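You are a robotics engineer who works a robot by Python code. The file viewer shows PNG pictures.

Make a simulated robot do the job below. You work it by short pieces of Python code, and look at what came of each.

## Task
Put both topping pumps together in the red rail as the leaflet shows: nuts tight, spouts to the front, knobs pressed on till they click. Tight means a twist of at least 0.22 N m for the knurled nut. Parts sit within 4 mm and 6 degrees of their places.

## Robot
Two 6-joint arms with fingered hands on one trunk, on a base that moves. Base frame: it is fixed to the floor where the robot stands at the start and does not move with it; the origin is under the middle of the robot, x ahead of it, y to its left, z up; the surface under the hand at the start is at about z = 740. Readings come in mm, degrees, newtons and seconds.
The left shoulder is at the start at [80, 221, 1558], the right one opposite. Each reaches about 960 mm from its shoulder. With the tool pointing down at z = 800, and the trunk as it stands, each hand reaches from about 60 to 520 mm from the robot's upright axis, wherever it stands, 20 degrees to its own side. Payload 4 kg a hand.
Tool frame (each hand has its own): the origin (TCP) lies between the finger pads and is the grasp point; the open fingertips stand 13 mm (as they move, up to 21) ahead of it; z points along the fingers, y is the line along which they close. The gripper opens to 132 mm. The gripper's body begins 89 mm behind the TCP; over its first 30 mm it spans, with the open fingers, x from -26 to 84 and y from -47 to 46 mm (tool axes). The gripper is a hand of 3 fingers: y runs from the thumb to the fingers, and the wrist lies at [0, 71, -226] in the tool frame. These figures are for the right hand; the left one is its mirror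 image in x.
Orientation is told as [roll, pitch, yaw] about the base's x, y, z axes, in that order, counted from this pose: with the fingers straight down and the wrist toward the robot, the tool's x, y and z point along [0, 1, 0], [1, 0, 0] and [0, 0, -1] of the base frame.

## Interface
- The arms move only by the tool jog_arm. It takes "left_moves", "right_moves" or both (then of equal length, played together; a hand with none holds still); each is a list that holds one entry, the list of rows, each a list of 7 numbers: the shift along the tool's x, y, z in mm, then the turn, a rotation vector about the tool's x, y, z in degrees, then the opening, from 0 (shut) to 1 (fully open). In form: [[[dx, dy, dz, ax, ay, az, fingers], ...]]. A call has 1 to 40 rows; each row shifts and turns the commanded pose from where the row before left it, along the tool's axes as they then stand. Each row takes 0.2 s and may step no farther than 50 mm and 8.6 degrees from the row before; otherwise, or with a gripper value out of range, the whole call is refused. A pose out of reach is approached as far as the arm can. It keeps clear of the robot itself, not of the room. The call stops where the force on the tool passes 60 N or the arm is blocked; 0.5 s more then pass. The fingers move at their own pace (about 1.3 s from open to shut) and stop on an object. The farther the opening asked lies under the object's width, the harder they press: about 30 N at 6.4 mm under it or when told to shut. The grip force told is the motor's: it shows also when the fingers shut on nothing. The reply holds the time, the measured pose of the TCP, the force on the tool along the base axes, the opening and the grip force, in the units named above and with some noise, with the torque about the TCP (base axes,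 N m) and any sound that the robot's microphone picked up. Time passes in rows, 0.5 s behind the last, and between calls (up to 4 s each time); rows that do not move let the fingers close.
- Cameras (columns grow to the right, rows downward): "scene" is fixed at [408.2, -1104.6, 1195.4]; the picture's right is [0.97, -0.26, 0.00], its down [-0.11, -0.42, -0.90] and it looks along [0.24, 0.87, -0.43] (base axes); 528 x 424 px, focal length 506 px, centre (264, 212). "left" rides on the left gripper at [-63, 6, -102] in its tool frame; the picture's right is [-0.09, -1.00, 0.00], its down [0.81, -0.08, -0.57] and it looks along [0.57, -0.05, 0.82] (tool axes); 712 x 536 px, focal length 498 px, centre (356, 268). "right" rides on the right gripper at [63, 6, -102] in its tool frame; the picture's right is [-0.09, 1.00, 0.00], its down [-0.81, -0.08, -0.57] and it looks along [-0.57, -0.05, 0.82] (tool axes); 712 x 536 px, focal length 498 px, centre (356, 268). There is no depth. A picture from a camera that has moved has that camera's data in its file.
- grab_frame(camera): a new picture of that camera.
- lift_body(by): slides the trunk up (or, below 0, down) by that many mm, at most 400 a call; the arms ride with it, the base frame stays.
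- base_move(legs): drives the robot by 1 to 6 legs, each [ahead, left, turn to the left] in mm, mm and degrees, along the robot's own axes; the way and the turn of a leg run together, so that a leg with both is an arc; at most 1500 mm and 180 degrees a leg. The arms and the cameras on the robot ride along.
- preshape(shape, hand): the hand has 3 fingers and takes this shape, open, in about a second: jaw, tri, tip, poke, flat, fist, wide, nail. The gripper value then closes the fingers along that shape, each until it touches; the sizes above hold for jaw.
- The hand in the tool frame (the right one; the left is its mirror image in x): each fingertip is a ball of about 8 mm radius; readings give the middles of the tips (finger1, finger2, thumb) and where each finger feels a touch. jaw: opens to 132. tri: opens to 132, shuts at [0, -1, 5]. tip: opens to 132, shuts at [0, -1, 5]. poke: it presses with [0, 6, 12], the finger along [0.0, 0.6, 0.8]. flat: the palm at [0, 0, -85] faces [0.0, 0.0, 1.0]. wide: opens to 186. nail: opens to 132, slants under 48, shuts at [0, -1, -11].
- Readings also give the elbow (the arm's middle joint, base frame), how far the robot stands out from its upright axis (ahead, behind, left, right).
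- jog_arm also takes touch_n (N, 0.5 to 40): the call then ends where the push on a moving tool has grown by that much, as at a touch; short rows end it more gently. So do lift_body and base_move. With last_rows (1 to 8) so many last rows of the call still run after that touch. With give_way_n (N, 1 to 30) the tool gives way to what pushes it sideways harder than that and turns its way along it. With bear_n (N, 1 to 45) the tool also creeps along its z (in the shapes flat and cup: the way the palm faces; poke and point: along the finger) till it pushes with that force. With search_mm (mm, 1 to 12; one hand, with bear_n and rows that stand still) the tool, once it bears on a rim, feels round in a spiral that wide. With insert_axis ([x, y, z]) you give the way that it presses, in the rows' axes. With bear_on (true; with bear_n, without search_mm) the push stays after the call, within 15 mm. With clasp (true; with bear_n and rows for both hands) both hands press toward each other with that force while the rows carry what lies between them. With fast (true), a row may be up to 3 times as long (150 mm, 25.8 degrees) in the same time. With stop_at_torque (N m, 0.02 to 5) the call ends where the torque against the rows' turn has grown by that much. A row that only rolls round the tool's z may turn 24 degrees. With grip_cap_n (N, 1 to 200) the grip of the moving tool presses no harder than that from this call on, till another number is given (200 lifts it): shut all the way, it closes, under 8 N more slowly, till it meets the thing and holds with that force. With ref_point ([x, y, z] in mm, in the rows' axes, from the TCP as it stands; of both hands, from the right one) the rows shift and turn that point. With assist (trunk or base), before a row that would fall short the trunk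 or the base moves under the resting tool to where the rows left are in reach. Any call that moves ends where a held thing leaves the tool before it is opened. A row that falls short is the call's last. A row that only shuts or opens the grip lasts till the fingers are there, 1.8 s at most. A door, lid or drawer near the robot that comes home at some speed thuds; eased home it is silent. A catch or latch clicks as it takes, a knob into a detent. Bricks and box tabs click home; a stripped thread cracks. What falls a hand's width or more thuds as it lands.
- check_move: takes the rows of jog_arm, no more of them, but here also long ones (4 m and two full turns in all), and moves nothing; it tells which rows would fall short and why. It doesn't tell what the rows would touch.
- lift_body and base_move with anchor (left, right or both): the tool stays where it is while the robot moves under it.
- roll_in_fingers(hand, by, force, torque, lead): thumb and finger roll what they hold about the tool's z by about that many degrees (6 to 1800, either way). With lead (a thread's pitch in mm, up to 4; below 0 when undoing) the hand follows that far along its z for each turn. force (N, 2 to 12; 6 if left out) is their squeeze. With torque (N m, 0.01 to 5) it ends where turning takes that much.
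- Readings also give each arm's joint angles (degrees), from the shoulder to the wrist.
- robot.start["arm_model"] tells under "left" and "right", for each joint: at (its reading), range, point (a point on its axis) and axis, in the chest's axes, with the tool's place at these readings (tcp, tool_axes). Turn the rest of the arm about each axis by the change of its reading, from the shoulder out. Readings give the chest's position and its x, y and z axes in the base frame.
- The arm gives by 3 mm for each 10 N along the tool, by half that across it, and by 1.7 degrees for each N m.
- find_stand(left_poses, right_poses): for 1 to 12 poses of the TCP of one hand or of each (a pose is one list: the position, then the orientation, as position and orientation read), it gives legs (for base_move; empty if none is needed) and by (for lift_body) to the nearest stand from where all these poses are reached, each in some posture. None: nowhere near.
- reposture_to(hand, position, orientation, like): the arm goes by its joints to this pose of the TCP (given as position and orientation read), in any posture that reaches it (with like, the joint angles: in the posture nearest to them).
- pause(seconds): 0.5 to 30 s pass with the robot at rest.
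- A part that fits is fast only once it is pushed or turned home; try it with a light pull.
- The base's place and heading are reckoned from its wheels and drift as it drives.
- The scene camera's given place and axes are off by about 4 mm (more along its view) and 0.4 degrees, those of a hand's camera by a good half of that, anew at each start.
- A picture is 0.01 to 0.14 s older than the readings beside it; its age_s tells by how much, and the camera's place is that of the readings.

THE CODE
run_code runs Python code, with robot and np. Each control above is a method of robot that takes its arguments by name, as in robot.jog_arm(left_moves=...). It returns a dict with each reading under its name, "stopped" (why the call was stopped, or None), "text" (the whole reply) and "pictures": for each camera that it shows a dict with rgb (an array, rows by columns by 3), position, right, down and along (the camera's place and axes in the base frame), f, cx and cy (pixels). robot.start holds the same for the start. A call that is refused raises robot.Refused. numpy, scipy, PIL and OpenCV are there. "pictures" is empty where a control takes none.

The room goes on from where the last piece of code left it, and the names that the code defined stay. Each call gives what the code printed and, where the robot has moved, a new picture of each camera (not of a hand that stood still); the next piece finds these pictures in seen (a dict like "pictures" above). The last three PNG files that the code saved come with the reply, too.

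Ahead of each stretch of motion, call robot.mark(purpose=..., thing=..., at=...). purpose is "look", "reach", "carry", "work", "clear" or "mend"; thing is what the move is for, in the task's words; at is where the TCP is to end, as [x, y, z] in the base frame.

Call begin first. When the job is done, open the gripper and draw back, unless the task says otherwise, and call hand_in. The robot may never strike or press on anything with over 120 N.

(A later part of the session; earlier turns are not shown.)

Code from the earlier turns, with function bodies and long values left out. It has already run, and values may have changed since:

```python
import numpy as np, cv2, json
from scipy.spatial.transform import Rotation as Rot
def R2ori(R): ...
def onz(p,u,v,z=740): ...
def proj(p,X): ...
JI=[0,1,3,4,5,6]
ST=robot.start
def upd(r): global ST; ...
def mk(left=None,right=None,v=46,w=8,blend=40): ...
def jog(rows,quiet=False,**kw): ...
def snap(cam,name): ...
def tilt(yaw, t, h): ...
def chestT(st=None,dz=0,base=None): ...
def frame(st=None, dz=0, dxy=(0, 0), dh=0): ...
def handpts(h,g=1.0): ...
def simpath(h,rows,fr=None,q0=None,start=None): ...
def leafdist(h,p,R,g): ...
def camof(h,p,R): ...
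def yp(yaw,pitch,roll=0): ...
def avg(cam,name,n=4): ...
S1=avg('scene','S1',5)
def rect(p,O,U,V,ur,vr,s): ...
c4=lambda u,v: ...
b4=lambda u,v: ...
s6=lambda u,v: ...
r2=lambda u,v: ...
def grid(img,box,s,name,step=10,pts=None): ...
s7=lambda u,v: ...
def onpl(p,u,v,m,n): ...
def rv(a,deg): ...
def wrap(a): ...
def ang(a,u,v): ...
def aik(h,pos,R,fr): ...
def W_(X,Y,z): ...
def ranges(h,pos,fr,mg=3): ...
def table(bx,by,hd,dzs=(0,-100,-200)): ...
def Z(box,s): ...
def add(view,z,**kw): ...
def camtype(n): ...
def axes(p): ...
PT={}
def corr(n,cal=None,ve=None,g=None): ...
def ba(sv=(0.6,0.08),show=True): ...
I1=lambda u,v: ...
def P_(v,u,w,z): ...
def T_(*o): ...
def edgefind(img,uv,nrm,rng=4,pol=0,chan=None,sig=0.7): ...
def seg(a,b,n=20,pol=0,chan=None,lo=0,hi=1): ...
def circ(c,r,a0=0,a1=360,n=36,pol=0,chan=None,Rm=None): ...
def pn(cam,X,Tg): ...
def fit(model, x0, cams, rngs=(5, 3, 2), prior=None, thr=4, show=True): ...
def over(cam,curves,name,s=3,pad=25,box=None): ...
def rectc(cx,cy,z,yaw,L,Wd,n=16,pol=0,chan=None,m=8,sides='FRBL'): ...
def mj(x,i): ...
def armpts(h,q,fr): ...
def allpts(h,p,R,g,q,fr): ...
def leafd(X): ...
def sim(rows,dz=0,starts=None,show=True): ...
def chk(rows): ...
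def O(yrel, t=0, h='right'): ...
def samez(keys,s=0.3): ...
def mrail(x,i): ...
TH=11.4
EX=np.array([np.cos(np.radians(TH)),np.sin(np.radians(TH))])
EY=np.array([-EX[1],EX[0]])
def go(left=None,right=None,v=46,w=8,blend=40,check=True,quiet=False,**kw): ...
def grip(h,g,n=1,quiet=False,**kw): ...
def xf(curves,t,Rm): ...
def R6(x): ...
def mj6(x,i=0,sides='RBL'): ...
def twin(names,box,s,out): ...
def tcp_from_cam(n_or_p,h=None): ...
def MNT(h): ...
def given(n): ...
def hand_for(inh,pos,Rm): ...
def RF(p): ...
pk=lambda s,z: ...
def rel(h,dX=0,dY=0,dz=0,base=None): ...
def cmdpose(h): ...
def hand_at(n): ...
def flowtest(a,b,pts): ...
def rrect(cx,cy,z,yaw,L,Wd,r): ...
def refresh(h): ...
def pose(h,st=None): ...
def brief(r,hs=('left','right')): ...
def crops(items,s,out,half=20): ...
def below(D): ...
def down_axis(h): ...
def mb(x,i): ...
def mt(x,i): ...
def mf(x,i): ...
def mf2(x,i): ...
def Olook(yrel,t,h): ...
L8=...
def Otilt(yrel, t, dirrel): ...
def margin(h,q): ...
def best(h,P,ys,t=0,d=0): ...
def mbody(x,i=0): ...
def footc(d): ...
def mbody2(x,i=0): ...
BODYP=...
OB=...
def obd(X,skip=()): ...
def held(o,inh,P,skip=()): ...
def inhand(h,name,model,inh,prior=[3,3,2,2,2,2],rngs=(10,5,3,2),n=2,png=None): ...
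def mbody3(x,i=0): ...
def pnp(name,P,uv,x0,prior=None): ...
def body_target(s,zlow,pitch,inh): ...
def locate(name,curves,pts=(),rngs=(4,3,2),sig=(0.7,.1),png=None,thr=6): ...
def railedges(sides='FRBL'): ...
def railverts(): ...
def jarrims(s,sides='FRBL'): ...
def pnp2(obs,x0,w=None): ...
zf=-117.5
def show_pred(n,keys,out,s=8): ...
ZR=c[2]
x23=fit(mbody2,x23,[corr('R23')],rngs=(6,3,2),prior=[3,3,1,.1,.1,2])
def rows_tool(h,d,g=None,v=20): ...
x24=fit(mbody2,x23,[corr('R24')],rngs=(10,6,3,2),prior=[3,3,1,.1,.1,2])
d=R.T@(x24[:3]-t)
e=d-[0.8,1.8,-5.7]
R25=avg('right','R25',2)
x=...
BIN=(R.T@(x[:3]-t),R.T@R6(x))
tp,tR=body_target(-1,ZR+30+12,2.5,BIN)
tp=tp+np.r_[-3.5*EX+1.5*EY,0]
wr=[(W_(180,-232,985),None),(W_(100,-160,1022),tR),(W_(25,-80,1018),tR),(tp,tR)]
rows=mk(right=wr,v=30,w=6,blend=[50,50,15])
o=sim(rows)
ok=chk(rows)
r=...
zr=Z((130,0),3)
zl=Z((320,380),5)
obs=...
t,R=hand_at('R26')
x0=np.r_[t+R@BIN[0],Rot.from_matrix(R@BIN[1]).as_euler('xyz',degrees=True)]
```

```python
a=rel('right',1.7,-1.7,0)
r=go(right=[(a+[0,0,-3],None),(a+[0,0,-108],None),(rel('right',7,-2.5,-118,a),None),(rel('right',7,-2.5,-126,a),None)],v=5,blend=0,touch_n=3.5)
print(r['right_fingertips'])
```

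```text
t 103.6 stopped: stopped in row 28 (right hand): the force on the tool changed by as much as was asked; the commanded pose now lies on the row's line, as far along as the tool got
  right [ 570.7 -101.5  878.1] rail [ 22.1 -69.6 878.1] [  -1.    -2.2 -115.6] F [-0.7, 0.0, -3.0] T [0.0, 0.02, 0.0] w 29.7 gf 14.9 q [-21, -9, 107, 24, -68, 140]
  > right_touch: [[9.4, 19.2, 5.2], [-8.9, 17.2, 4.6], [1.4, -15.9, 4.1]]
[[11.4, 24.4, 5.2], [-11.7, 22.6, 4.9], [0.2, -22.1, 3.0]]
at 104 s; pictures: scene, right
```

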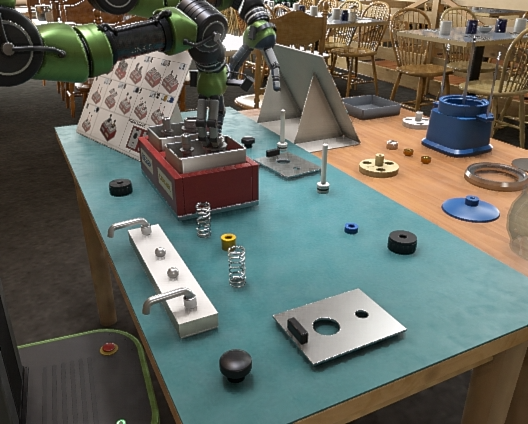

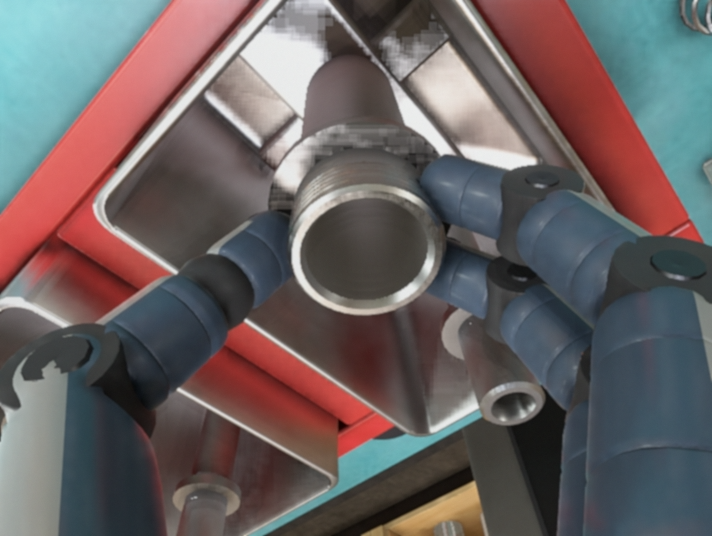

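```python
R27=avg('right','R27',2)
grid(S1['rgb'],(100,190,260,345),7,'a.png',10)
grid(L8['rgb'],(380,340,600,440),6,'b.png',20)
grid(R21['rgb'],(150,380,480,536),4.5,'c.png',20)
```

```text
Traceback (most recent call last):
  File "code77", line 5, in <module>
    grid(R21['rgb'],(150,380,480,536),4.5,'c.png',20)
         ^^^
NameError: name 'R21' is not defined
at 104 s; pictures: a.png, b.png
```

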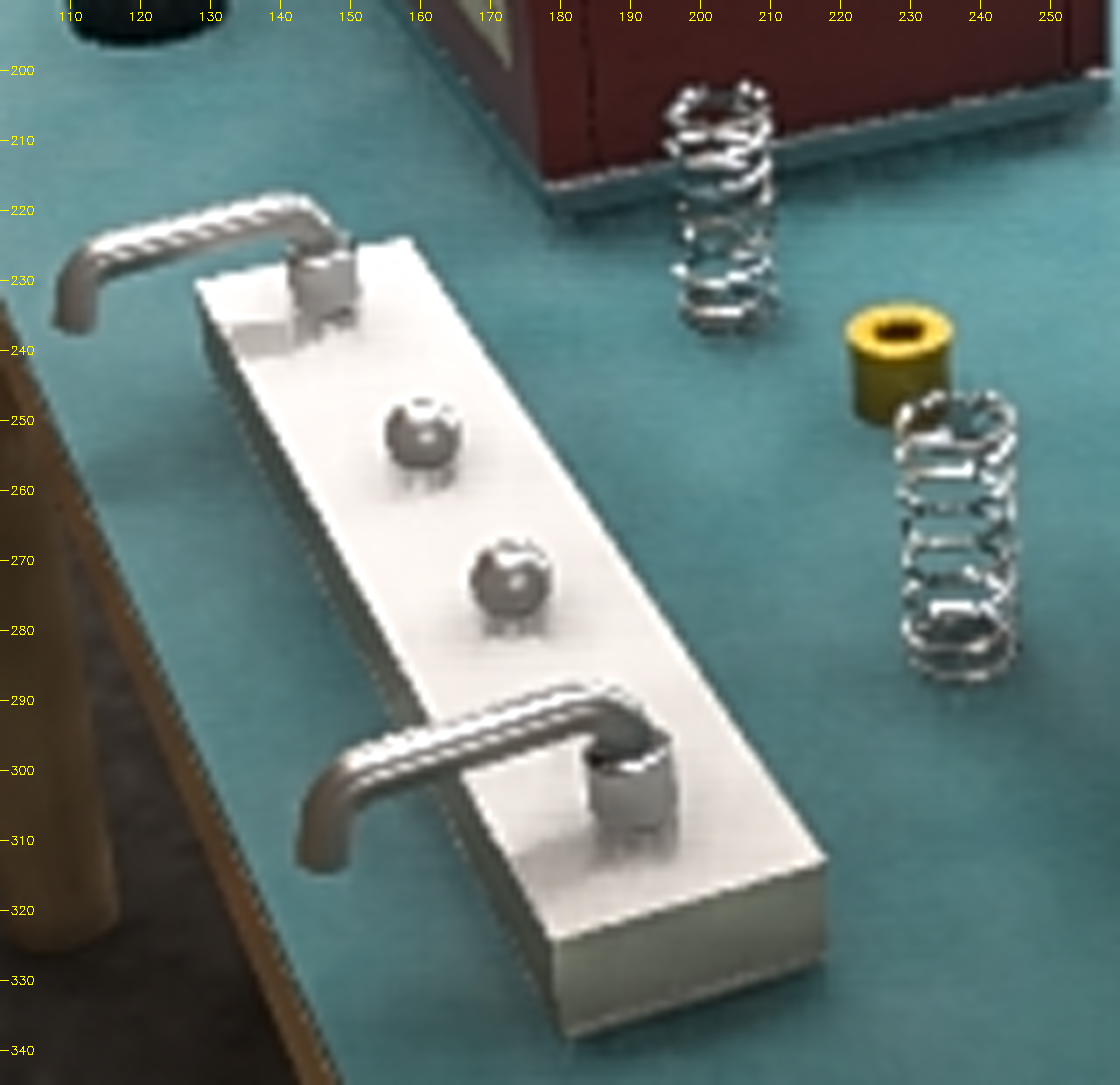

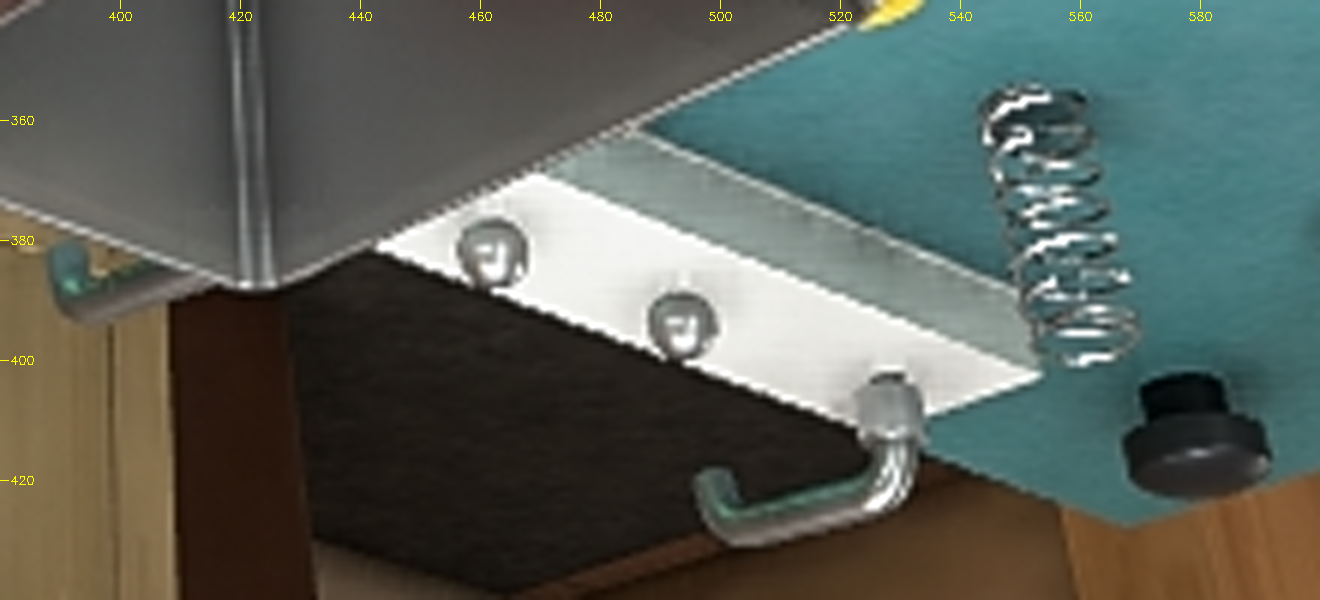

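```python
zs=Z((100,190),7);zl=Z((380,340),6)
for k,o in dict(ball1=[('S1',zs(423,434)),('L8',zl(493,254))],ball2=[('S1',zs(511,579)),('L8',zl(683,326)),('R21',(324,524))],spoutR=[('S1',zs(628,757)),('L8',zl(892,425))],spoutL=[('S1',zs(322,254)),('L3',(580,401))],spr2=[('S1',zs(718,110)),('R23',(575,414))],spr2b=[('S1',zs(725,305)),('R23',(550,354))],blk=[('S1',zs(828,860)),('L8',zl(1043,375))],knobR=[('S1',(235.5,357)),('L8',zl(1197,462)),('R0',(459,59))]).items():
    X,e=T_(*o);PT[k]=X;print(k,X,RF(X),e)
print('ball dia',11.3/506.5*((PT['ball1']-corr('S1')['position'])@corr('S1')['along']))
OB['bodyR']=(-50,47,-96,-46,897)
robot.mark(purpose='clear',thing='second pump body',at=list(rel('right',0,0,50)))
r=grip('right',0.45,quiet=True)
wr=[(rel('right',0,0,55),None),(W_(-70,-190,930),O(-135)),(np.r_[PT['ball1'][:2],825],O(-135),0.33)]
rows=mk(right=wr,blend=[30,80]);o=sim(rows);ok=chk(rows);print([obd(x[3][:18],('jarR','bodyR')) for x in o['right']])
```

```text
ball1 [ 431.  -360.9  773.2] [-166.1 -296.3  773.2] [array([-0.1, -0.1]), array([ 0.1, -0.1])]
ball2 [ 445.2 -428.7  772.5] [-165.7 -365.6  772.5] [array([ 0.2, -0. ]), array([-0. , -0.7]), array([0.4, 1.5])]
spoutR [ 460.5 -511.2  778.9] [-167.  -449.5  778.9] [array([0.2, 0.1]), array([-0.2,  0.1])]
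spoutL [ 414.1 -277.9  781.1] [-166.3 -211.6  781.1] [array([0.5, 0.2]), array([-0.4,  0.8])]
spr2 [ 518.8 -258.1  799.6] [ -59.8 -212.9  799.6] [array([0.2, 0.3]), array([0. , 0.9])]
spr2b [ 517.1 -259.4  742.7] [ -61.6 -213.8  742.7] [array([0.1, 0.1]), array([-0. ,  0.2])]
blk [ 495.2 -536.3  765.2] [-137.8 -480.9  765.2] [array([-0.2, -0. ]), array([ 0.2, -0. ])]
knobR [ 499.3 -631.2  764.8] [-152.7 -574.8  764.8] [array([-0.2,  1.6]), array([0.5, 1.1]), array([ 0.8, -4.2])]
ball dia 18.6318807221843
right margin [30, 29, 25, 21, 20, 21, 24, 29, 28, 27] jump 12 leaflet 235 end q [ 46. -31. 113.  40. -88.  79.]
arm-arm 249
10 rows: right hand would fall short: row 7, 8, 9, 10 (row 7: the arm would meet the robot's body; short by 39.0 mm and 0.0 degrees; the last pose is in reach with the trunk moved by 100.0 mm; with assist the robot looks for a place from which the rows are in reach)
right fingertips at the last pose, as now bent (base frame): [[422.0, -398.0, 820.0], [402.0, -385.0, 820.0], [454.0, -328.0, 821.0]]
[('rail', 50), ('rail', 81), ('rail', 84), ('rail', 82), ('rail', 74), ('rail', 69), ('block', 64), ('block', 37), ('block', 20), ('block', 12)]
at 105 s; pictures: scene, right
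```

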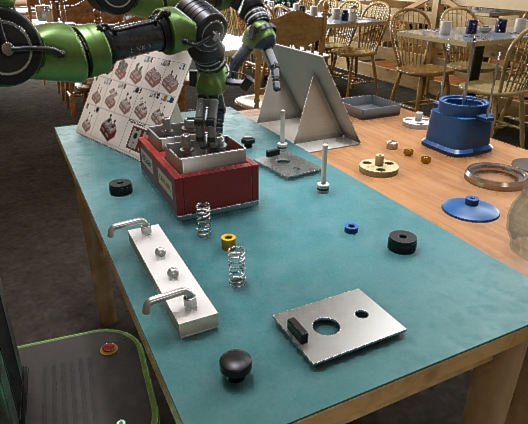

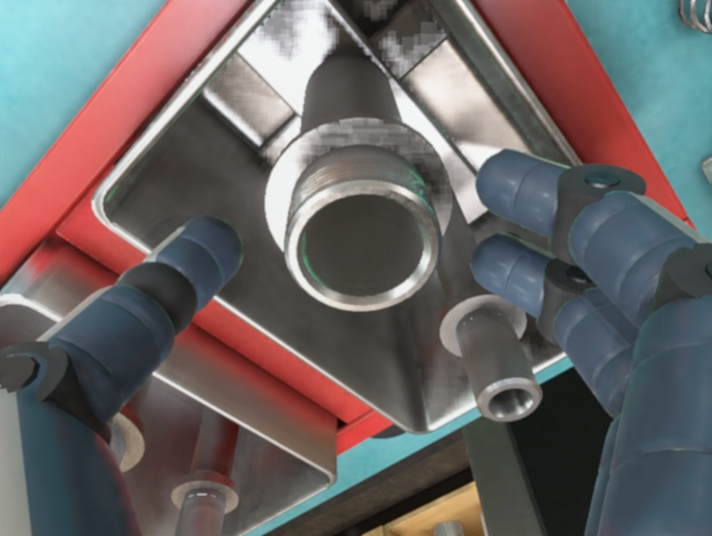

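```python
def probe(h,wps,**kw):
    rows=mk(**{h:wps},**kw);r=robot.check_move(**{h+'_moves':[rows[h][:40]]});return r['text'].split('\n')[0][:230]
for b in('ball1','ball2'):
    for y in(-90,-100,-110,-120):
        print(b,y,round(margin('right',aik('right',PT[b]+[0,0,50],O(y),frame()))),probe('right',[(rel('right',0,0,55),None),(W_(-50,-200,900),O(-115)),(PT[b]+[0,0,50],O(y)),(PT[b]+[0,0,4],O(y))]))
```

```text
ball1 -90 3 right hand would fall short: row 7, 8, 9, 10 (row 7: the arm would meet the robot's body; short by 23.0 mm and 3.0 degrees; another posture of the arm reaches the last pose; with assist the robot looks for a place from which the r
ball1 -100 7 right hand would fall short: row 7, 8, 9, 10 (row 7: the arm would meet the robot's body; short by 27.0 mm and 2.0 degrees; another posture of the arm reaches the last pose; with assist the robot looks for a place from which the r
ball1 -110 12 right hand would fall short: row 7, 8, 9, 10 (row 7: the arm would meet the robot's body; short by 28.0 mm and 1.0 degrees; the last pose is in reach with the trunk moved by 50.0 mm; with assist the robot looks for a place from wh
ball1 -120 18 right hand would fall short: row 7, 8, 9, 10 (row 7: the arm would meet the robot's body; short by 29.0 mm and 1.0 degrees; the last pose is in reach with the trunk moved by 50.0 mm; with assist the robot looks for a place from wh
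ball2 -90 -3 right hand would fall short: row 10 (row 10: joint 5 at its end (1 is at the shoulder); short by 11.0 mm and 2.0 degrees; another posture of the arm reaches the last pose; with assist the robot looks for a place from which the row
ball2 -100 0 every row is in reach
ball2 -110 5 every row is in reach
ball2 -120 10 every row is in reach
at 105 s; pictures: scene
```

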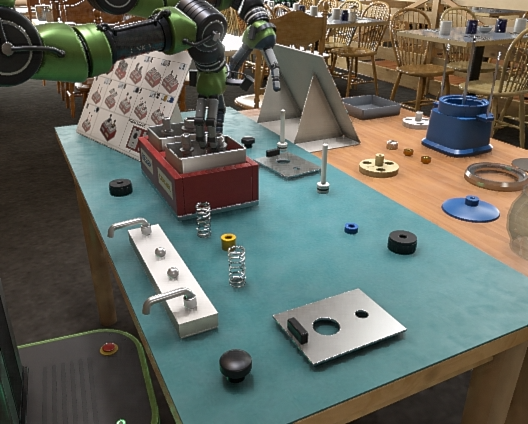

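```python
r=upd(robot.lift_body(by=80));brief(r);print(r['trunk travel left (down, up)'])
R28=avg('right','R28',3);L15=avg('left','L15',3)
wr=[(W_(-75,-190,925),O(-118)),(np.r_[PT['ball1'][:2],822],O(-115),0.3)]
rows=mk(right=wr,blend=80);o=sim(rows);ok=chk(rows)
print(probe('right',wr+[(PT['ball1']+[0,0,5],None)]))
if ok:
    robot.mark(purpose='reach',thing='ball',at=list(PT['ball1']+[0,0,6]))
    r=jog(rows);print(r['right_fingertips'])
    R29=avg('right','R29',2)
```

```text
t 106.4 stopped: None
  left [ 723.4  187.6 1004.2] rail [ 228.8  183.6 1004.2] [ 18.4   0.2 133.2] F [1.2, -0.2, 0.1] T [0.01, -0.02, 0.02] w 130.7 gf 0.0 q [11, 24, 71, 43, -89, 124]
  right [ 570.9 -100.9  956.8] rail [ 22.3 -69.  956.8] [  -0.8   -2.3 -115.7] F [-0.1, 0.7, 0.6] T [0.0, 0.0, 0.03] w 59.1 gf 0.1 q [-22, -9, 107, 24, -67, 140]
[-810.0, 30.0]
right margin [36, 36, 35, 35, 36, 32, 28, 26, 25] jump 13 leaflet 257 end q [ 44. -23.  93.  36. -90.  58.]
arm-arm 268
9 rows: right hand would fall short: row 6, 7, 8, 9 (row 6: the arm would meet the robot's body; short by 27.0 mm and 0.0 degrees; another posture of the arm reaches the last pose; with assist the robot looks for a place from which the rows are in reach)
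right fingertips at the last pose, as now bent (base frame): [[434.0, -402.0, 818.0], [411.0, -395.0, 818.0], [440.0, -324.0, 819.0]]
right hand would fall short: row 6, 7, 8, 9 (row 6: the arm would meet the robot's body; short by 23.0 mm and 0.0 degrees; another posture of the arm reaches the last pose; with assist the robot looks for a place from which the ro
at 106 s; pictures: scene, right, left
```

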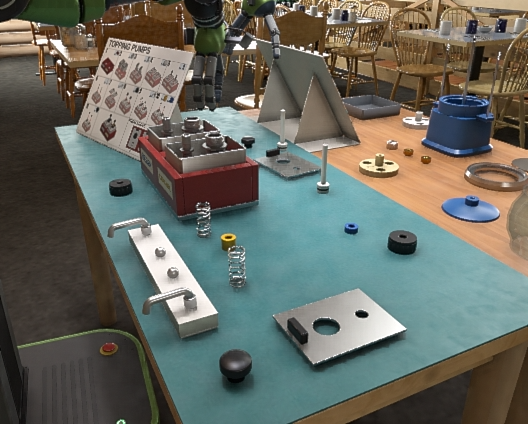

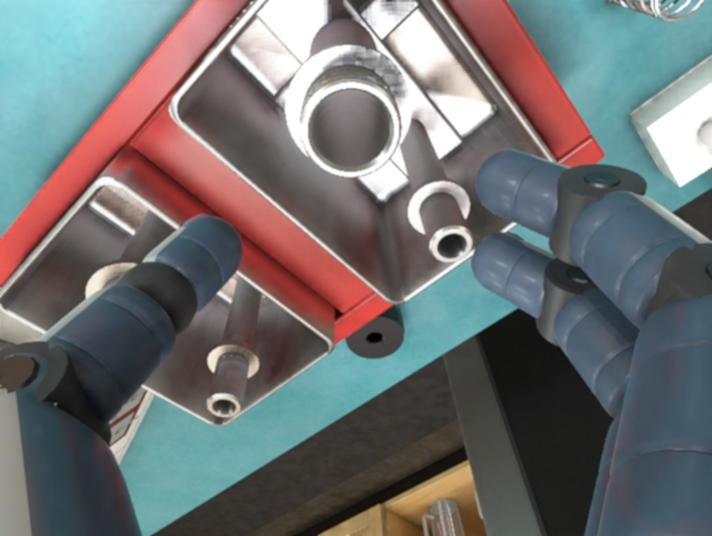

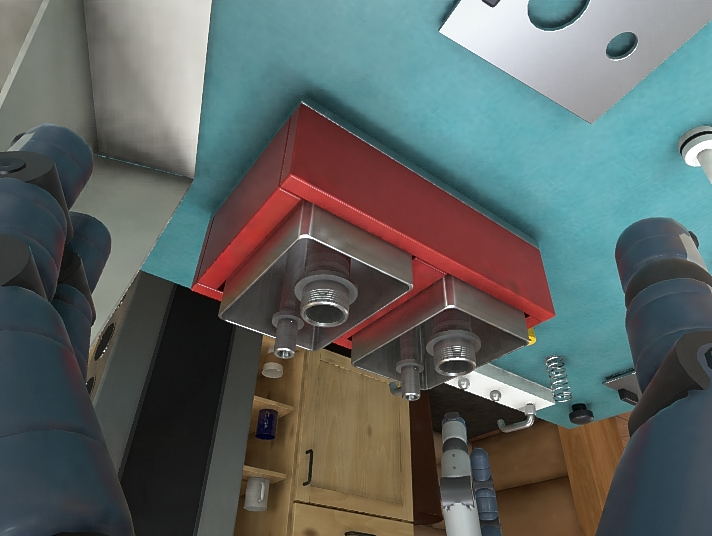

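```python
for y,t,d in[(-90,0,0),(-75,0,0),(-60,0,0),(-90,8,180),(-90,14,180),(-100,10,150),(-75,8,170)]:
    Rr=Otilt(y,t,d);q=aik('right',PT['ball1']+[0,0,45],Rr,frame());q2=aik('right',PT['ball1']+[0,0,5],Rr,frame())
    print(y,t,q[JI].round(),q2[JI].round(),probe('right',[(W_(-40,-215,900),Otilt(-100,t/2,d)),(PT['ball1']+[0,0,45],Rr),(PT['ball1']+[0,0,5],Rr)])[:120])
```

```text
-90 0 [  40.  -19.   90.   28. -100.   42.] [ 40. -16.  80.  28. -94.  39.] every row is in reach
-75 0 [  36.  -18.   89.   22. -105.   33.] [ 36. -15.  79.  22. -98.  30.] every row is in reach
-60 0 [  32.  -16.   88.   15. -108.   22.] [  32.  -13.   78.   15. -102.   20.] every row is in reach
-90 8 [  35.  -16.   87.   26. -103.   51.] [ 34. -13.  77.  26. -96.  48.] every row is in reach
-90 14 [  31.  -13.   84.   25. -105.   57.] [ 31. -10.  74.  25. -98.  54.] every row is in reach
-100 10 [  39.  -15.   86.   31. -103.   57.] [ 39. -12.  75.  31. -97.  53.] every row is in reach
-75 8 [  33.  -13.   85.   22. -109.   40.] [  32.  -10.   74.   21. -103.   37.] every row is in reach
at 106 s; pictures: scene
```

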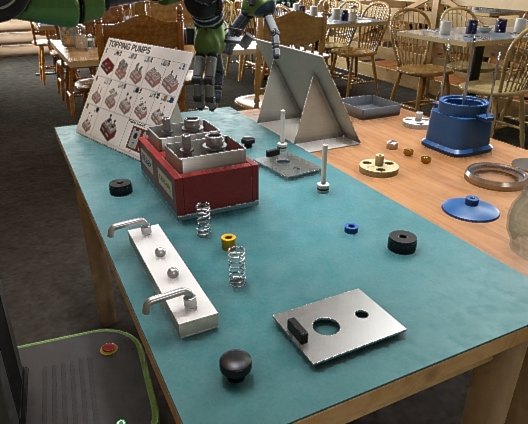

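```python
def ringm(c,r,**k): return circ(c,r,**k)
def mmouth(x,i):
    Rm=rv([0,0,1],x[3]);c=np.array(x[:3]);tb=c+Rm@[60.25,0,9.0]
    return [circ(c,15.5,pol=1),circ(c,17.6,pol=-1),circ(tb,5.8,pol=1,n=20),circ(tb,8.5,pol=-1,n=20)]
MO={}
MO[-1]=fit(mmouth,[*W_(21,-70,885),TH+180],[corr('R28'),corr('L15')],rngs=(8,4,2));print(RF(MO[-1][:3]))
MO[1]=fit(mmouth,[*W_(21,71,885),TH+180],[corr('R26'),corr('L15')],rngs=(8,4,2));print(RF(MO[1][:3]))
over(corr('L15'),mmouth(MO[1],0)+mmouth(MO[-1],0),'a.png',5);over(corr('R28'),mmouth(MO[1],0)+mmouth(MO[-1],0),'b.png',3)
wr=[(W_(-45,-215,905),O(-100)),(np.r_[PT['ball1'][:2],820],O(-85),0.3)]
robot.mark(purpose='reach',thing='ball',at=list(PT['ball1']+[0,0,6]))
r=go(right=wr,blend=80);print(r['right_fingertips'])
R29=avg('right','R29',2)
```

```text
fit [ 572.4  -103.15  885.32  191.34] n 183 med 0.67
[ 23.4 -71.6 885.3]
fit [544.77  35.13 885.67 191.79] n 164 med 0.78
[ 23.7  69.4 885.7]
t 109.5 stopped: None
  right [ 432.3 -359.8  822.8] rail [-164.7 -295.5  822.8] [  0.   -0.  -73.6] F [0.5, 0.6, 0.2] T [0.02, -0.02, -0.02] w 39.1 gf 0.0 q [38, -19, 91, 26, -102, 40]
[[12.6, 28.3, 4.9], [-11.4, 27.1, 4.7], [-0.1, -29.2, 4.0]]
at 110 s; pictures: scene, right, a.png, b.png
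```

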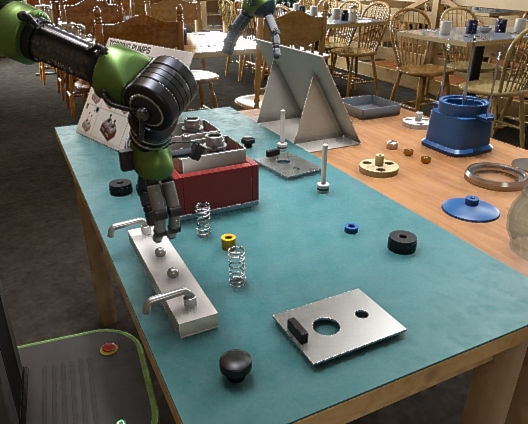

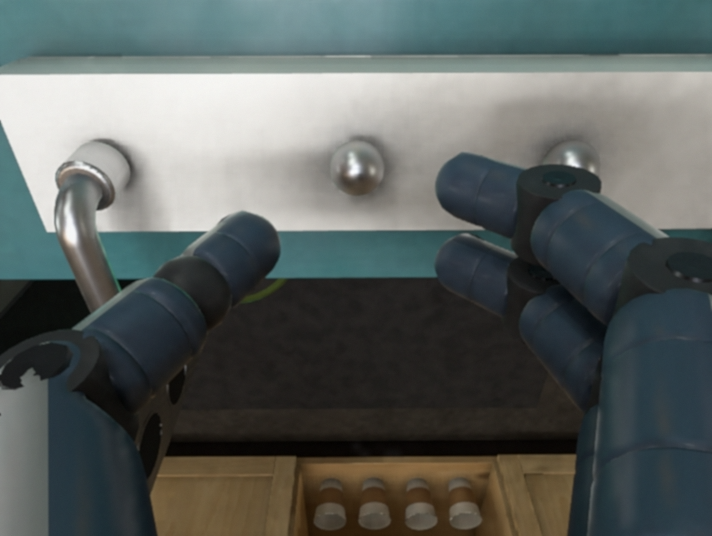

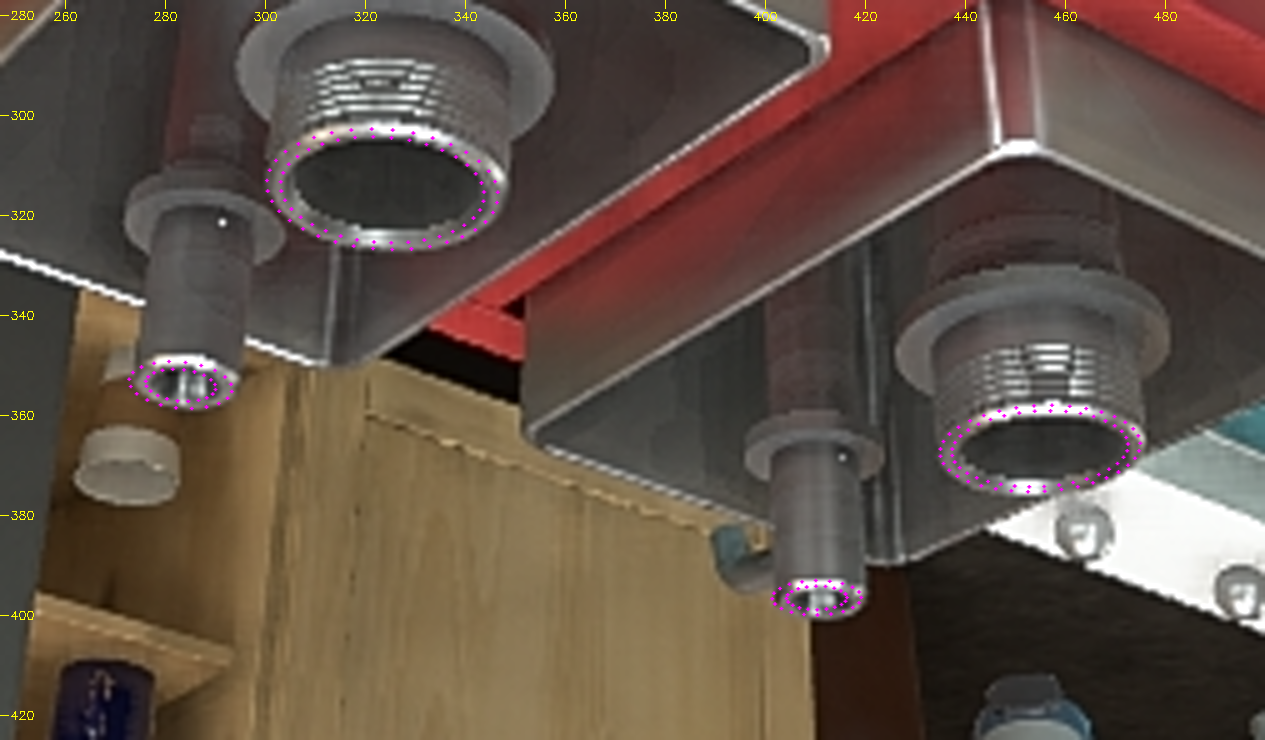

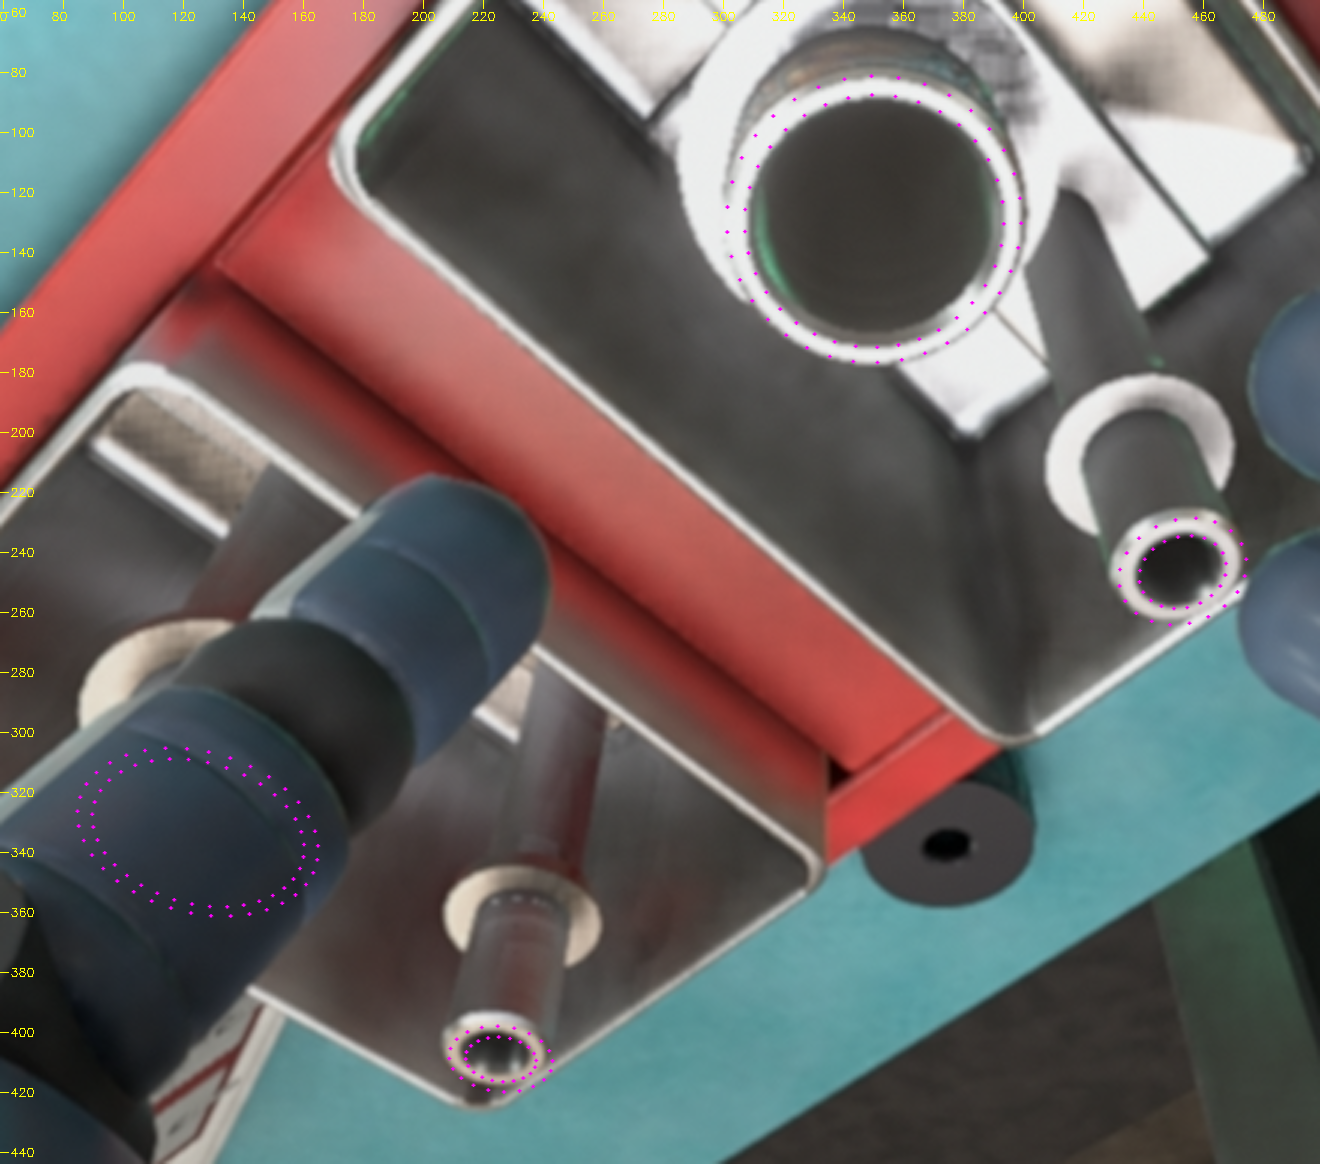

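```python
def sph(cam,c,r,**k):
    d=np.array(c)-cam['position'];D=np.linalg.norm(d);d/=D;a=np.cross(d,[1,0,0]);a/=np.linalg.norm(a);b=np.cross(-d,a)
    return circ(np.array(c)-d*r*r/D,r*np.sqrt(1-r*r/D/D),Rm=np.stack([a,b,-d],1),**k)
cm=corr('R29');b0=onz(cm,357,167,773)
xb1=fit(lambda x,i:[sph(cm,[x[0],x[1],773],x[2])],[b0[0],b0[1],9.3],[cm],rngs=(3,2));print(RF(np.r_[xb1[:2],773]),RF(PT['ball1']))
over(cm,[sph(cm,[xb1[0],xb1[1],773],xb1[2])],'a.png',8,pad=15)
print('block',[RF(onz(cm,u,v,765.2)) for u,v in[(44,231),(500,72),(500,231)]],RF(PT['blkFL']))
```

```text
fit [ 431.16 -360.51    8.8 ] n 35 med 0.18
[-165.9 -295.9  773. ] [-166.1 -296.3  773.2]
block [array([-193.7, -179.2,  765.2]), array([-137.6, -340.2,  765.2]), array([-194.7, -349.6,  765.2])] [-194.  -181.6  765.7]
at 110 s; pictures: a.png
```

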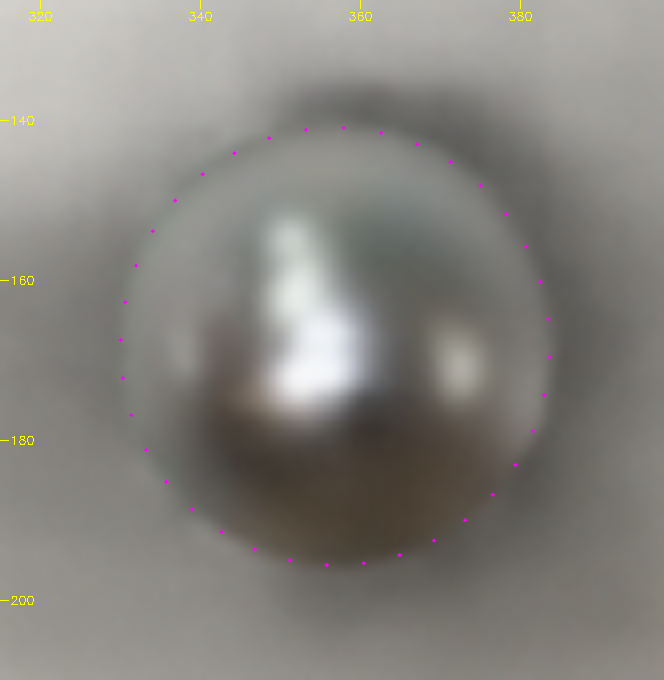

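```python
def pick_at(h,c,off,ztcp,g_open=None,touch=2.5,v=14):
    p,R=pose(h);tg=np.array(c,float)-R[:,0]*off[0]-R[:,1]*off[1];tg[2]=ztcp
    r=go(**{h:[(tg+[0,0,12],None,g_open),(tg+[0,0,5],None)]},v=v,blend=3,quiet=True,check=False)
    p,R=pose(h);e=tg-p
    return go(**{h:[(tg-[0,0,2],None)]},v=4,check=False,touch_n=touch)
p,R=pose('right');tg=np.r_[xb1[:2],779.8]-R[:,0]*0.6-R[:,1]*3.2
r=go(right=[(tg+[0,0,15],None),(tg,None)],v=14,blend=5)
R30=avg('right','R30',2);cm=corr('R30')
xb=fit(lambda x,i:[sph(cm,[x[0],x[1],773],9)],xb1[:2],[cm],rngs=(10,5,2));t,R=hand_at('R30');print(R.T@(np.r_[xb,773]-t),ST['right_fingertips'])
```

```text
t 110.8 stopped: None
  right [ 430.3 -359.5  780. ] rail [-166.5 -294.8  780. ] [ -0.   -0.  -73.6] F [0.0, -0.1, 7.9] T [0.06, 0.09, -0.01] w 39.6 gf 0.2 q [38, -16, 81, 26, -96, 36]
  > right_touch: [[10.6, 26.8, 14.2], [-12.5, 27.1, 13.9], [-0.9, -31.0, 14.4]]
fit [ 431.7  -361.22] n 33 med 0.8
[0.8 2.1 7. ] [[12.6, 28.3, 4.9], [-11.4, 27.1, 4.7], [-0.1, -29.2, 4.0]]
at 111 s; pictures: scene, right
```

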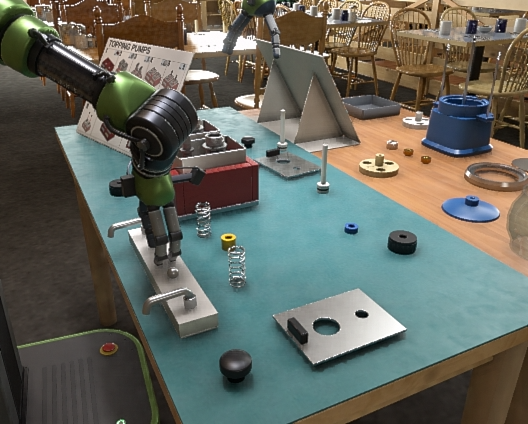

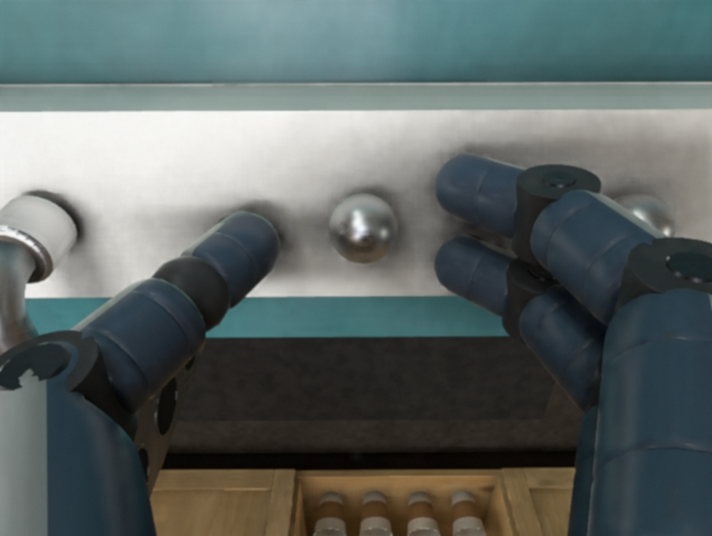

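```python
r=jog({'right':[[0,-0.5,-2.6,0,0,0,0.3]]},quiet=True);print(r['right_force'])
r=grip('right',0.0,n=3,grip_cap_n=5)
robot.mark(purpose='carry',thing='ball',at=list(MO[1][:3]+[0,0,16]))
r=go(right=[(rel('right',0,0,30),None)],v=12);print(r['right_fingertips'])
R31=avg('right','R31',2)
```

```text
[-0.1, -0.3, 3.3]
t 112.5 stopped: None
  right [ 428.3 -359.   781.4] rail [-168.4 -293.9  781.4] [  0.    0.  -73.7] F [-0.3, -0.7, 1.9] T [0.04, -0.01, 0.0] w 12.0 gf 0.0 q [38, -16, 81, 26, -96, 37]
  > right_touch: [[7.5, 9.6, 5.4], -, [-1.3, -14.5, 12.6]]
  tips [[12.2, 14.4, 5.7], [-12.6, 13.2, 5.6], [0.1, -15.4, 3.7]]
t 113.9 stopped: None
  right [ 428.4 -359.2  809.5] rail [-168.3 -294.1  809.5] [  0.   -0.1 -73.6] F [-0.3, -0.5, -0.4] T [-0.03, 0.01, 0.0] w 8.3 gf 4.1 q [38, -19, 89, 26, -100, 39]
  > right_touch: [[7.2, 9.0, 5.7], [-5.5, 7.2, 6.5], [1.5, -7.6, 5.4]]
[[12.0, 13.7, 4.8], [-12.0, 11.4, 5.4], [0.4, -13.4, 3.7]]
at 114 s; pictures: scene, right
```

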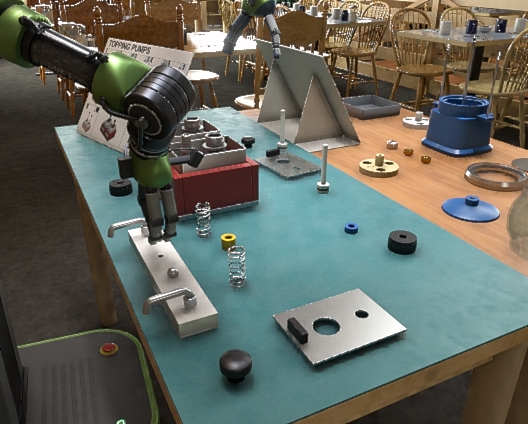

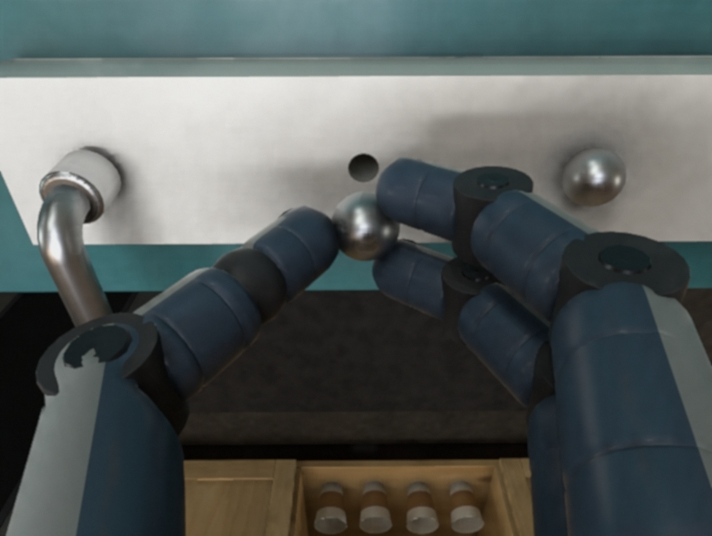

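```python
def over_pt(h,R,c,inoff,z):
    p=np.array(c,float)-R@np.array([inoff[0],inoff[1],0]);p[2]=z;return p
Rr=O(-90);tg=over_pt('right',Rr,MO[1][:3],(1.8,2.2),903.5)
wr=[(W_(-140,-250,900),O(-92)),(W_(-30,-20,940),Rr),(tg+[0,0,22],Rr),(tg,Rr)]
rows=mk(right=wr,v=42,blend=[60,60,15]);o=sim(rows);ok=chk(rows);print([obd(x[3][:18]) for x in o['right']])
if ok:
    r=jog(rows)
    R32=avg('right','R32',2);L16=avg('left','L16',2)
    grid(L16['rgb'],(270,270,400,380),8,'a.png',20,proj(corr('L16'),np.array([MO[1][:3]+[0,0,k] for k in(0,5,10,15)])))
```

```text
right margin [13, 12, 13, 16, 21, 25, 29, 32, 34, 37, 39, 42, 45, 47] jump 10 leaflet 99 end q [-37.   4.  84.  36. -68. 113.]
arm-arm 153
14 rows: every row is in reach
right fingertips at the last pose, as now bent (base frame): [[555.0, 27.0, 901.0], [531.0, 24.0, 901.0], [538.0, 50.0, 902.0]]
[('block', 12), ('block', 39), ('block', 69), ('block', 89), ('jarR', 71), ('jarR', 48), ('bodyR', 29), ('bodyR', 19), ('bodyR', 24), ('bodyR', 34), ('bodyL', 28), ('bodyL', 18), ('bodyL', 5), ('bodyL', -6)]
t 117.2 stopped: None
  right [540.4  36.5 905.5] rail [ 19.6  71.6 905.5] [ -0.2   0.1 -78.7] F [-0.7, -0.2, -0.1] T [0.01, 0.03, 0.0] w 8.6 gf 4.0 q [-37, 4, 84, 36, -68, 113]
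  > right_touch: [[8.5, 9.3, 6.0], [-6.2, 7.6, 6.7], [0.0, -6.0, 6.2]]
at 117 s; pictures: scene, right, a.png
```

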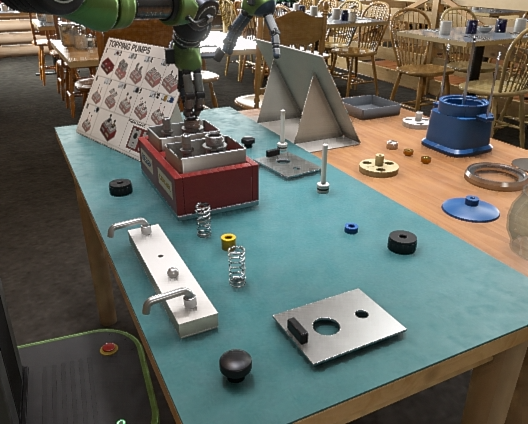

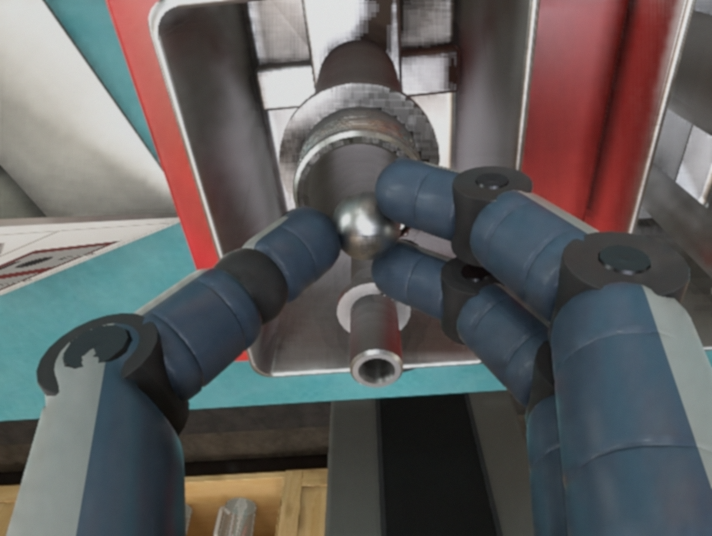

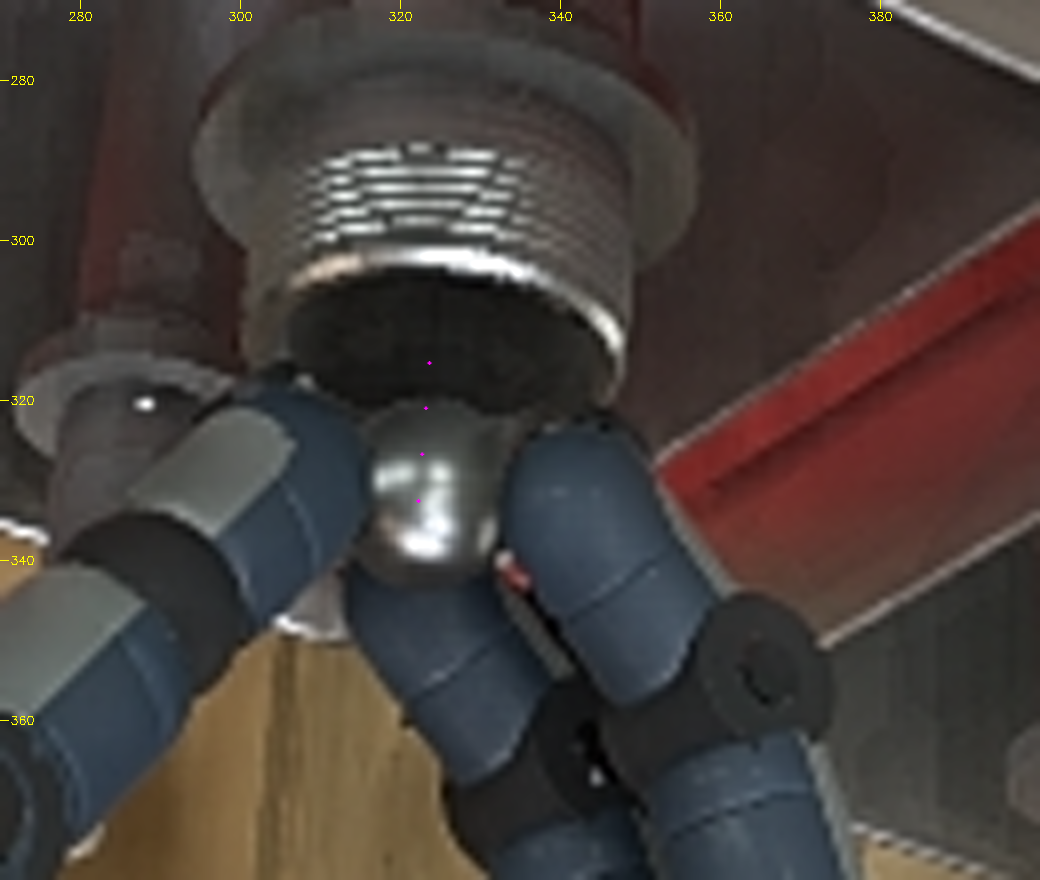

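```python
B,e=T_(('R32',(366,227)),('L16',(324.3,331.7)));print(RF(B),e)
m=fit(lambda x,i:[circ(x,15.5,-75,75,n=20,pol=0),circ(x+np.array([0,0,-21]),25,-80,80,n=20)] ,MO[1][:3],[corr('R32')],rngs=(5,3,2),prior=[2,2,.3]);print(RF(m))
d=np.r_[(0.5*(m[:2]+MO[1][:2])-B[:2]),-3.5];print(d)
r=go(right=[(pose('right')[0]+d,None)],v=5,check=False)
robot.mark(purpose='clear',thing='ball',at=list(rel('right',0,0,25)))
r=grip('right',0.3,n=2)
R33=avg('right','R33',2);L17=avg('left','L17',2)
```

```text
[ 22.6  68.2 899.5] [array([ 2.4, -3.4]), array([-1.3,  0.6])]
fit [543.67  35.91 885.32] n 35 med 0.61
[ 22.7  70.4 885.3]
[ 0.2  1.8 -3.5]
t 117.8 stopped: None
  right [541.   36.3 901.8] rail [ 20.2  71.3 901.8] [ -0.2   0.2 -78.6] F [0.3, 0.6, -0.6] T [-0.02, 0.02, 0.0] w 8.6 gf 5.0 q [-37, 4, 84, 36, -68, 113]
  > right_touch: [[8.3, 9.4, 6.4], [-6.5, 5.9, 5.9], [0.9, -6.4, 6.0]]
t 119.4 stopped: None
  right [541.   36.4 901.9] rail [ 20.2  71.4 901.9] [ -0.2   0.2 -78.6] F [-0.6, -0.4, 0.2] T [0.03, -0.03, 0.03] w 39.2 gf 0.1 q [-37, 4, 84, 36, -68, 113]
  > heard: thud
  tips [[11.3, 28.3, 5.1], [-11.9, 27.3, 5.3], [0.1, -29.2, 4.0]]
at 119 s; pictures: scene, right
```

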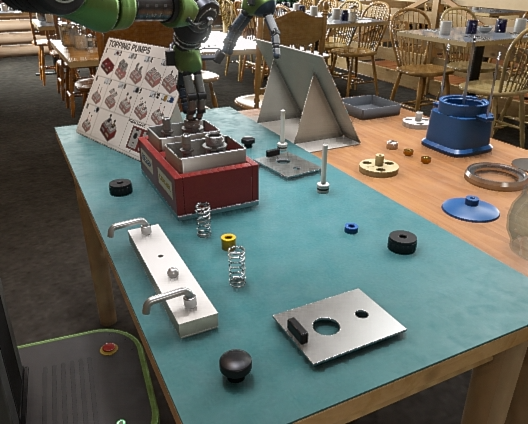

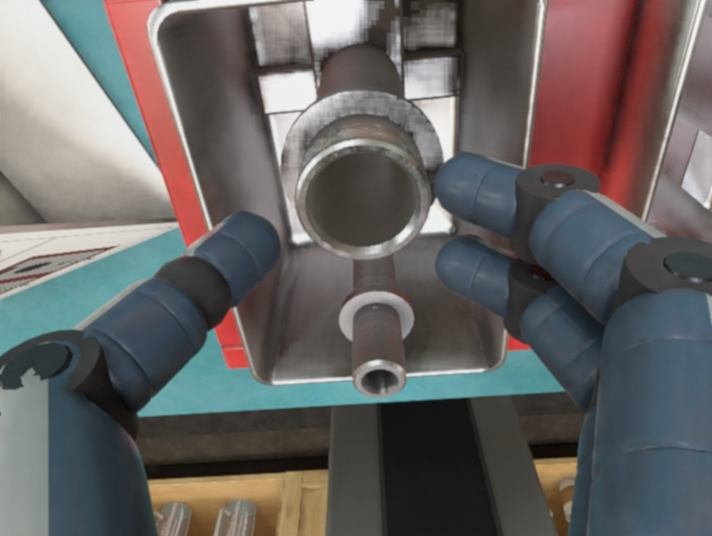

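```python
b2=onz(corr('R31'),593.5,177,773);print(RF(b2),RF(PT['ball2']));b2=(b2+PT['ball2'])/2
Rr=O(-97);tg=over_pt('right',Rr,b2,(1.2,2.8),803)
wr=[(rel('right',0,0,35),None),(W_(-50,-100,938),O(-95)),(W_(-150,-330,860),Rr),(tg,Rr)]
rows=mk(right=wr,v=44,blend=[20,70,40]);o=sim(rows);ok=chk(rows);print([obd(x[3][:18]) for x in o['right']])
if ok:
    robot.mark(purpose='reach',thing='second ball',at=list(b2+[0,0,8]))
    r=jog(rows)
    R34=avg('right','R34',2);cm=corr('R34')
    xb=fit(lambda x,i:[sph(cm,[x[0],x[1],773.3],9)],b2[:2],[cm],rngs=(8,4,2));t,R=hand_at('R34');print(R.T@(np.r_[xb,773.3]-t))
    over(cm,[sph(cm,[xb[0],xb[1],773.3],9)],'a.png',6,pad=15)
```

```text
[-166.8 -366.5  773. ] [-165.7 -365.6  772.5]
right margin [44, 41, 39, 37, 35, 32, 29, 25, 21, 17, 13, 10, 10, 12, 13] jump 10 leaflet 101 end q [  51.  -12.   82.   26. -101.   38.]
arm-arm 152
15 rows: every row is in reach
right fingertips at the last pose, as now bent (base frame): [[460.0, -451.0, 799.0], [436.0, -453.0, 798.0], [444.0, -396.0, 799.0]]
[('bodyL', 10), ('bodyL', 27), ('bodyL', 28), ('bodyR', 27), ('bodyR', 27), ('bodyR', 22), ('bodyR', 22), ('jarR', 41), ('jarR', 62), ('block', 76), ('block', 63), ('block', 49), ('block', 22), ('block', 0), ('block', -8)]
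t 123.0 stopped: None
  right [ 445.4 -425.   802.7] rail [-164.7 -362.   802.7] [  0.2   0.1 -85.3] F [-0.1, -0.9, -0.2] T [0.01, 0.0, -0.01] w 39.3 gf 0.1 q [51, -12, 82, 26, -101, 38]
fit [ 444.18 -429.33] n 21 med 0.24
[-1.7  4.3 29.4]
at 123 s; pictures: scene, right, a.png
```

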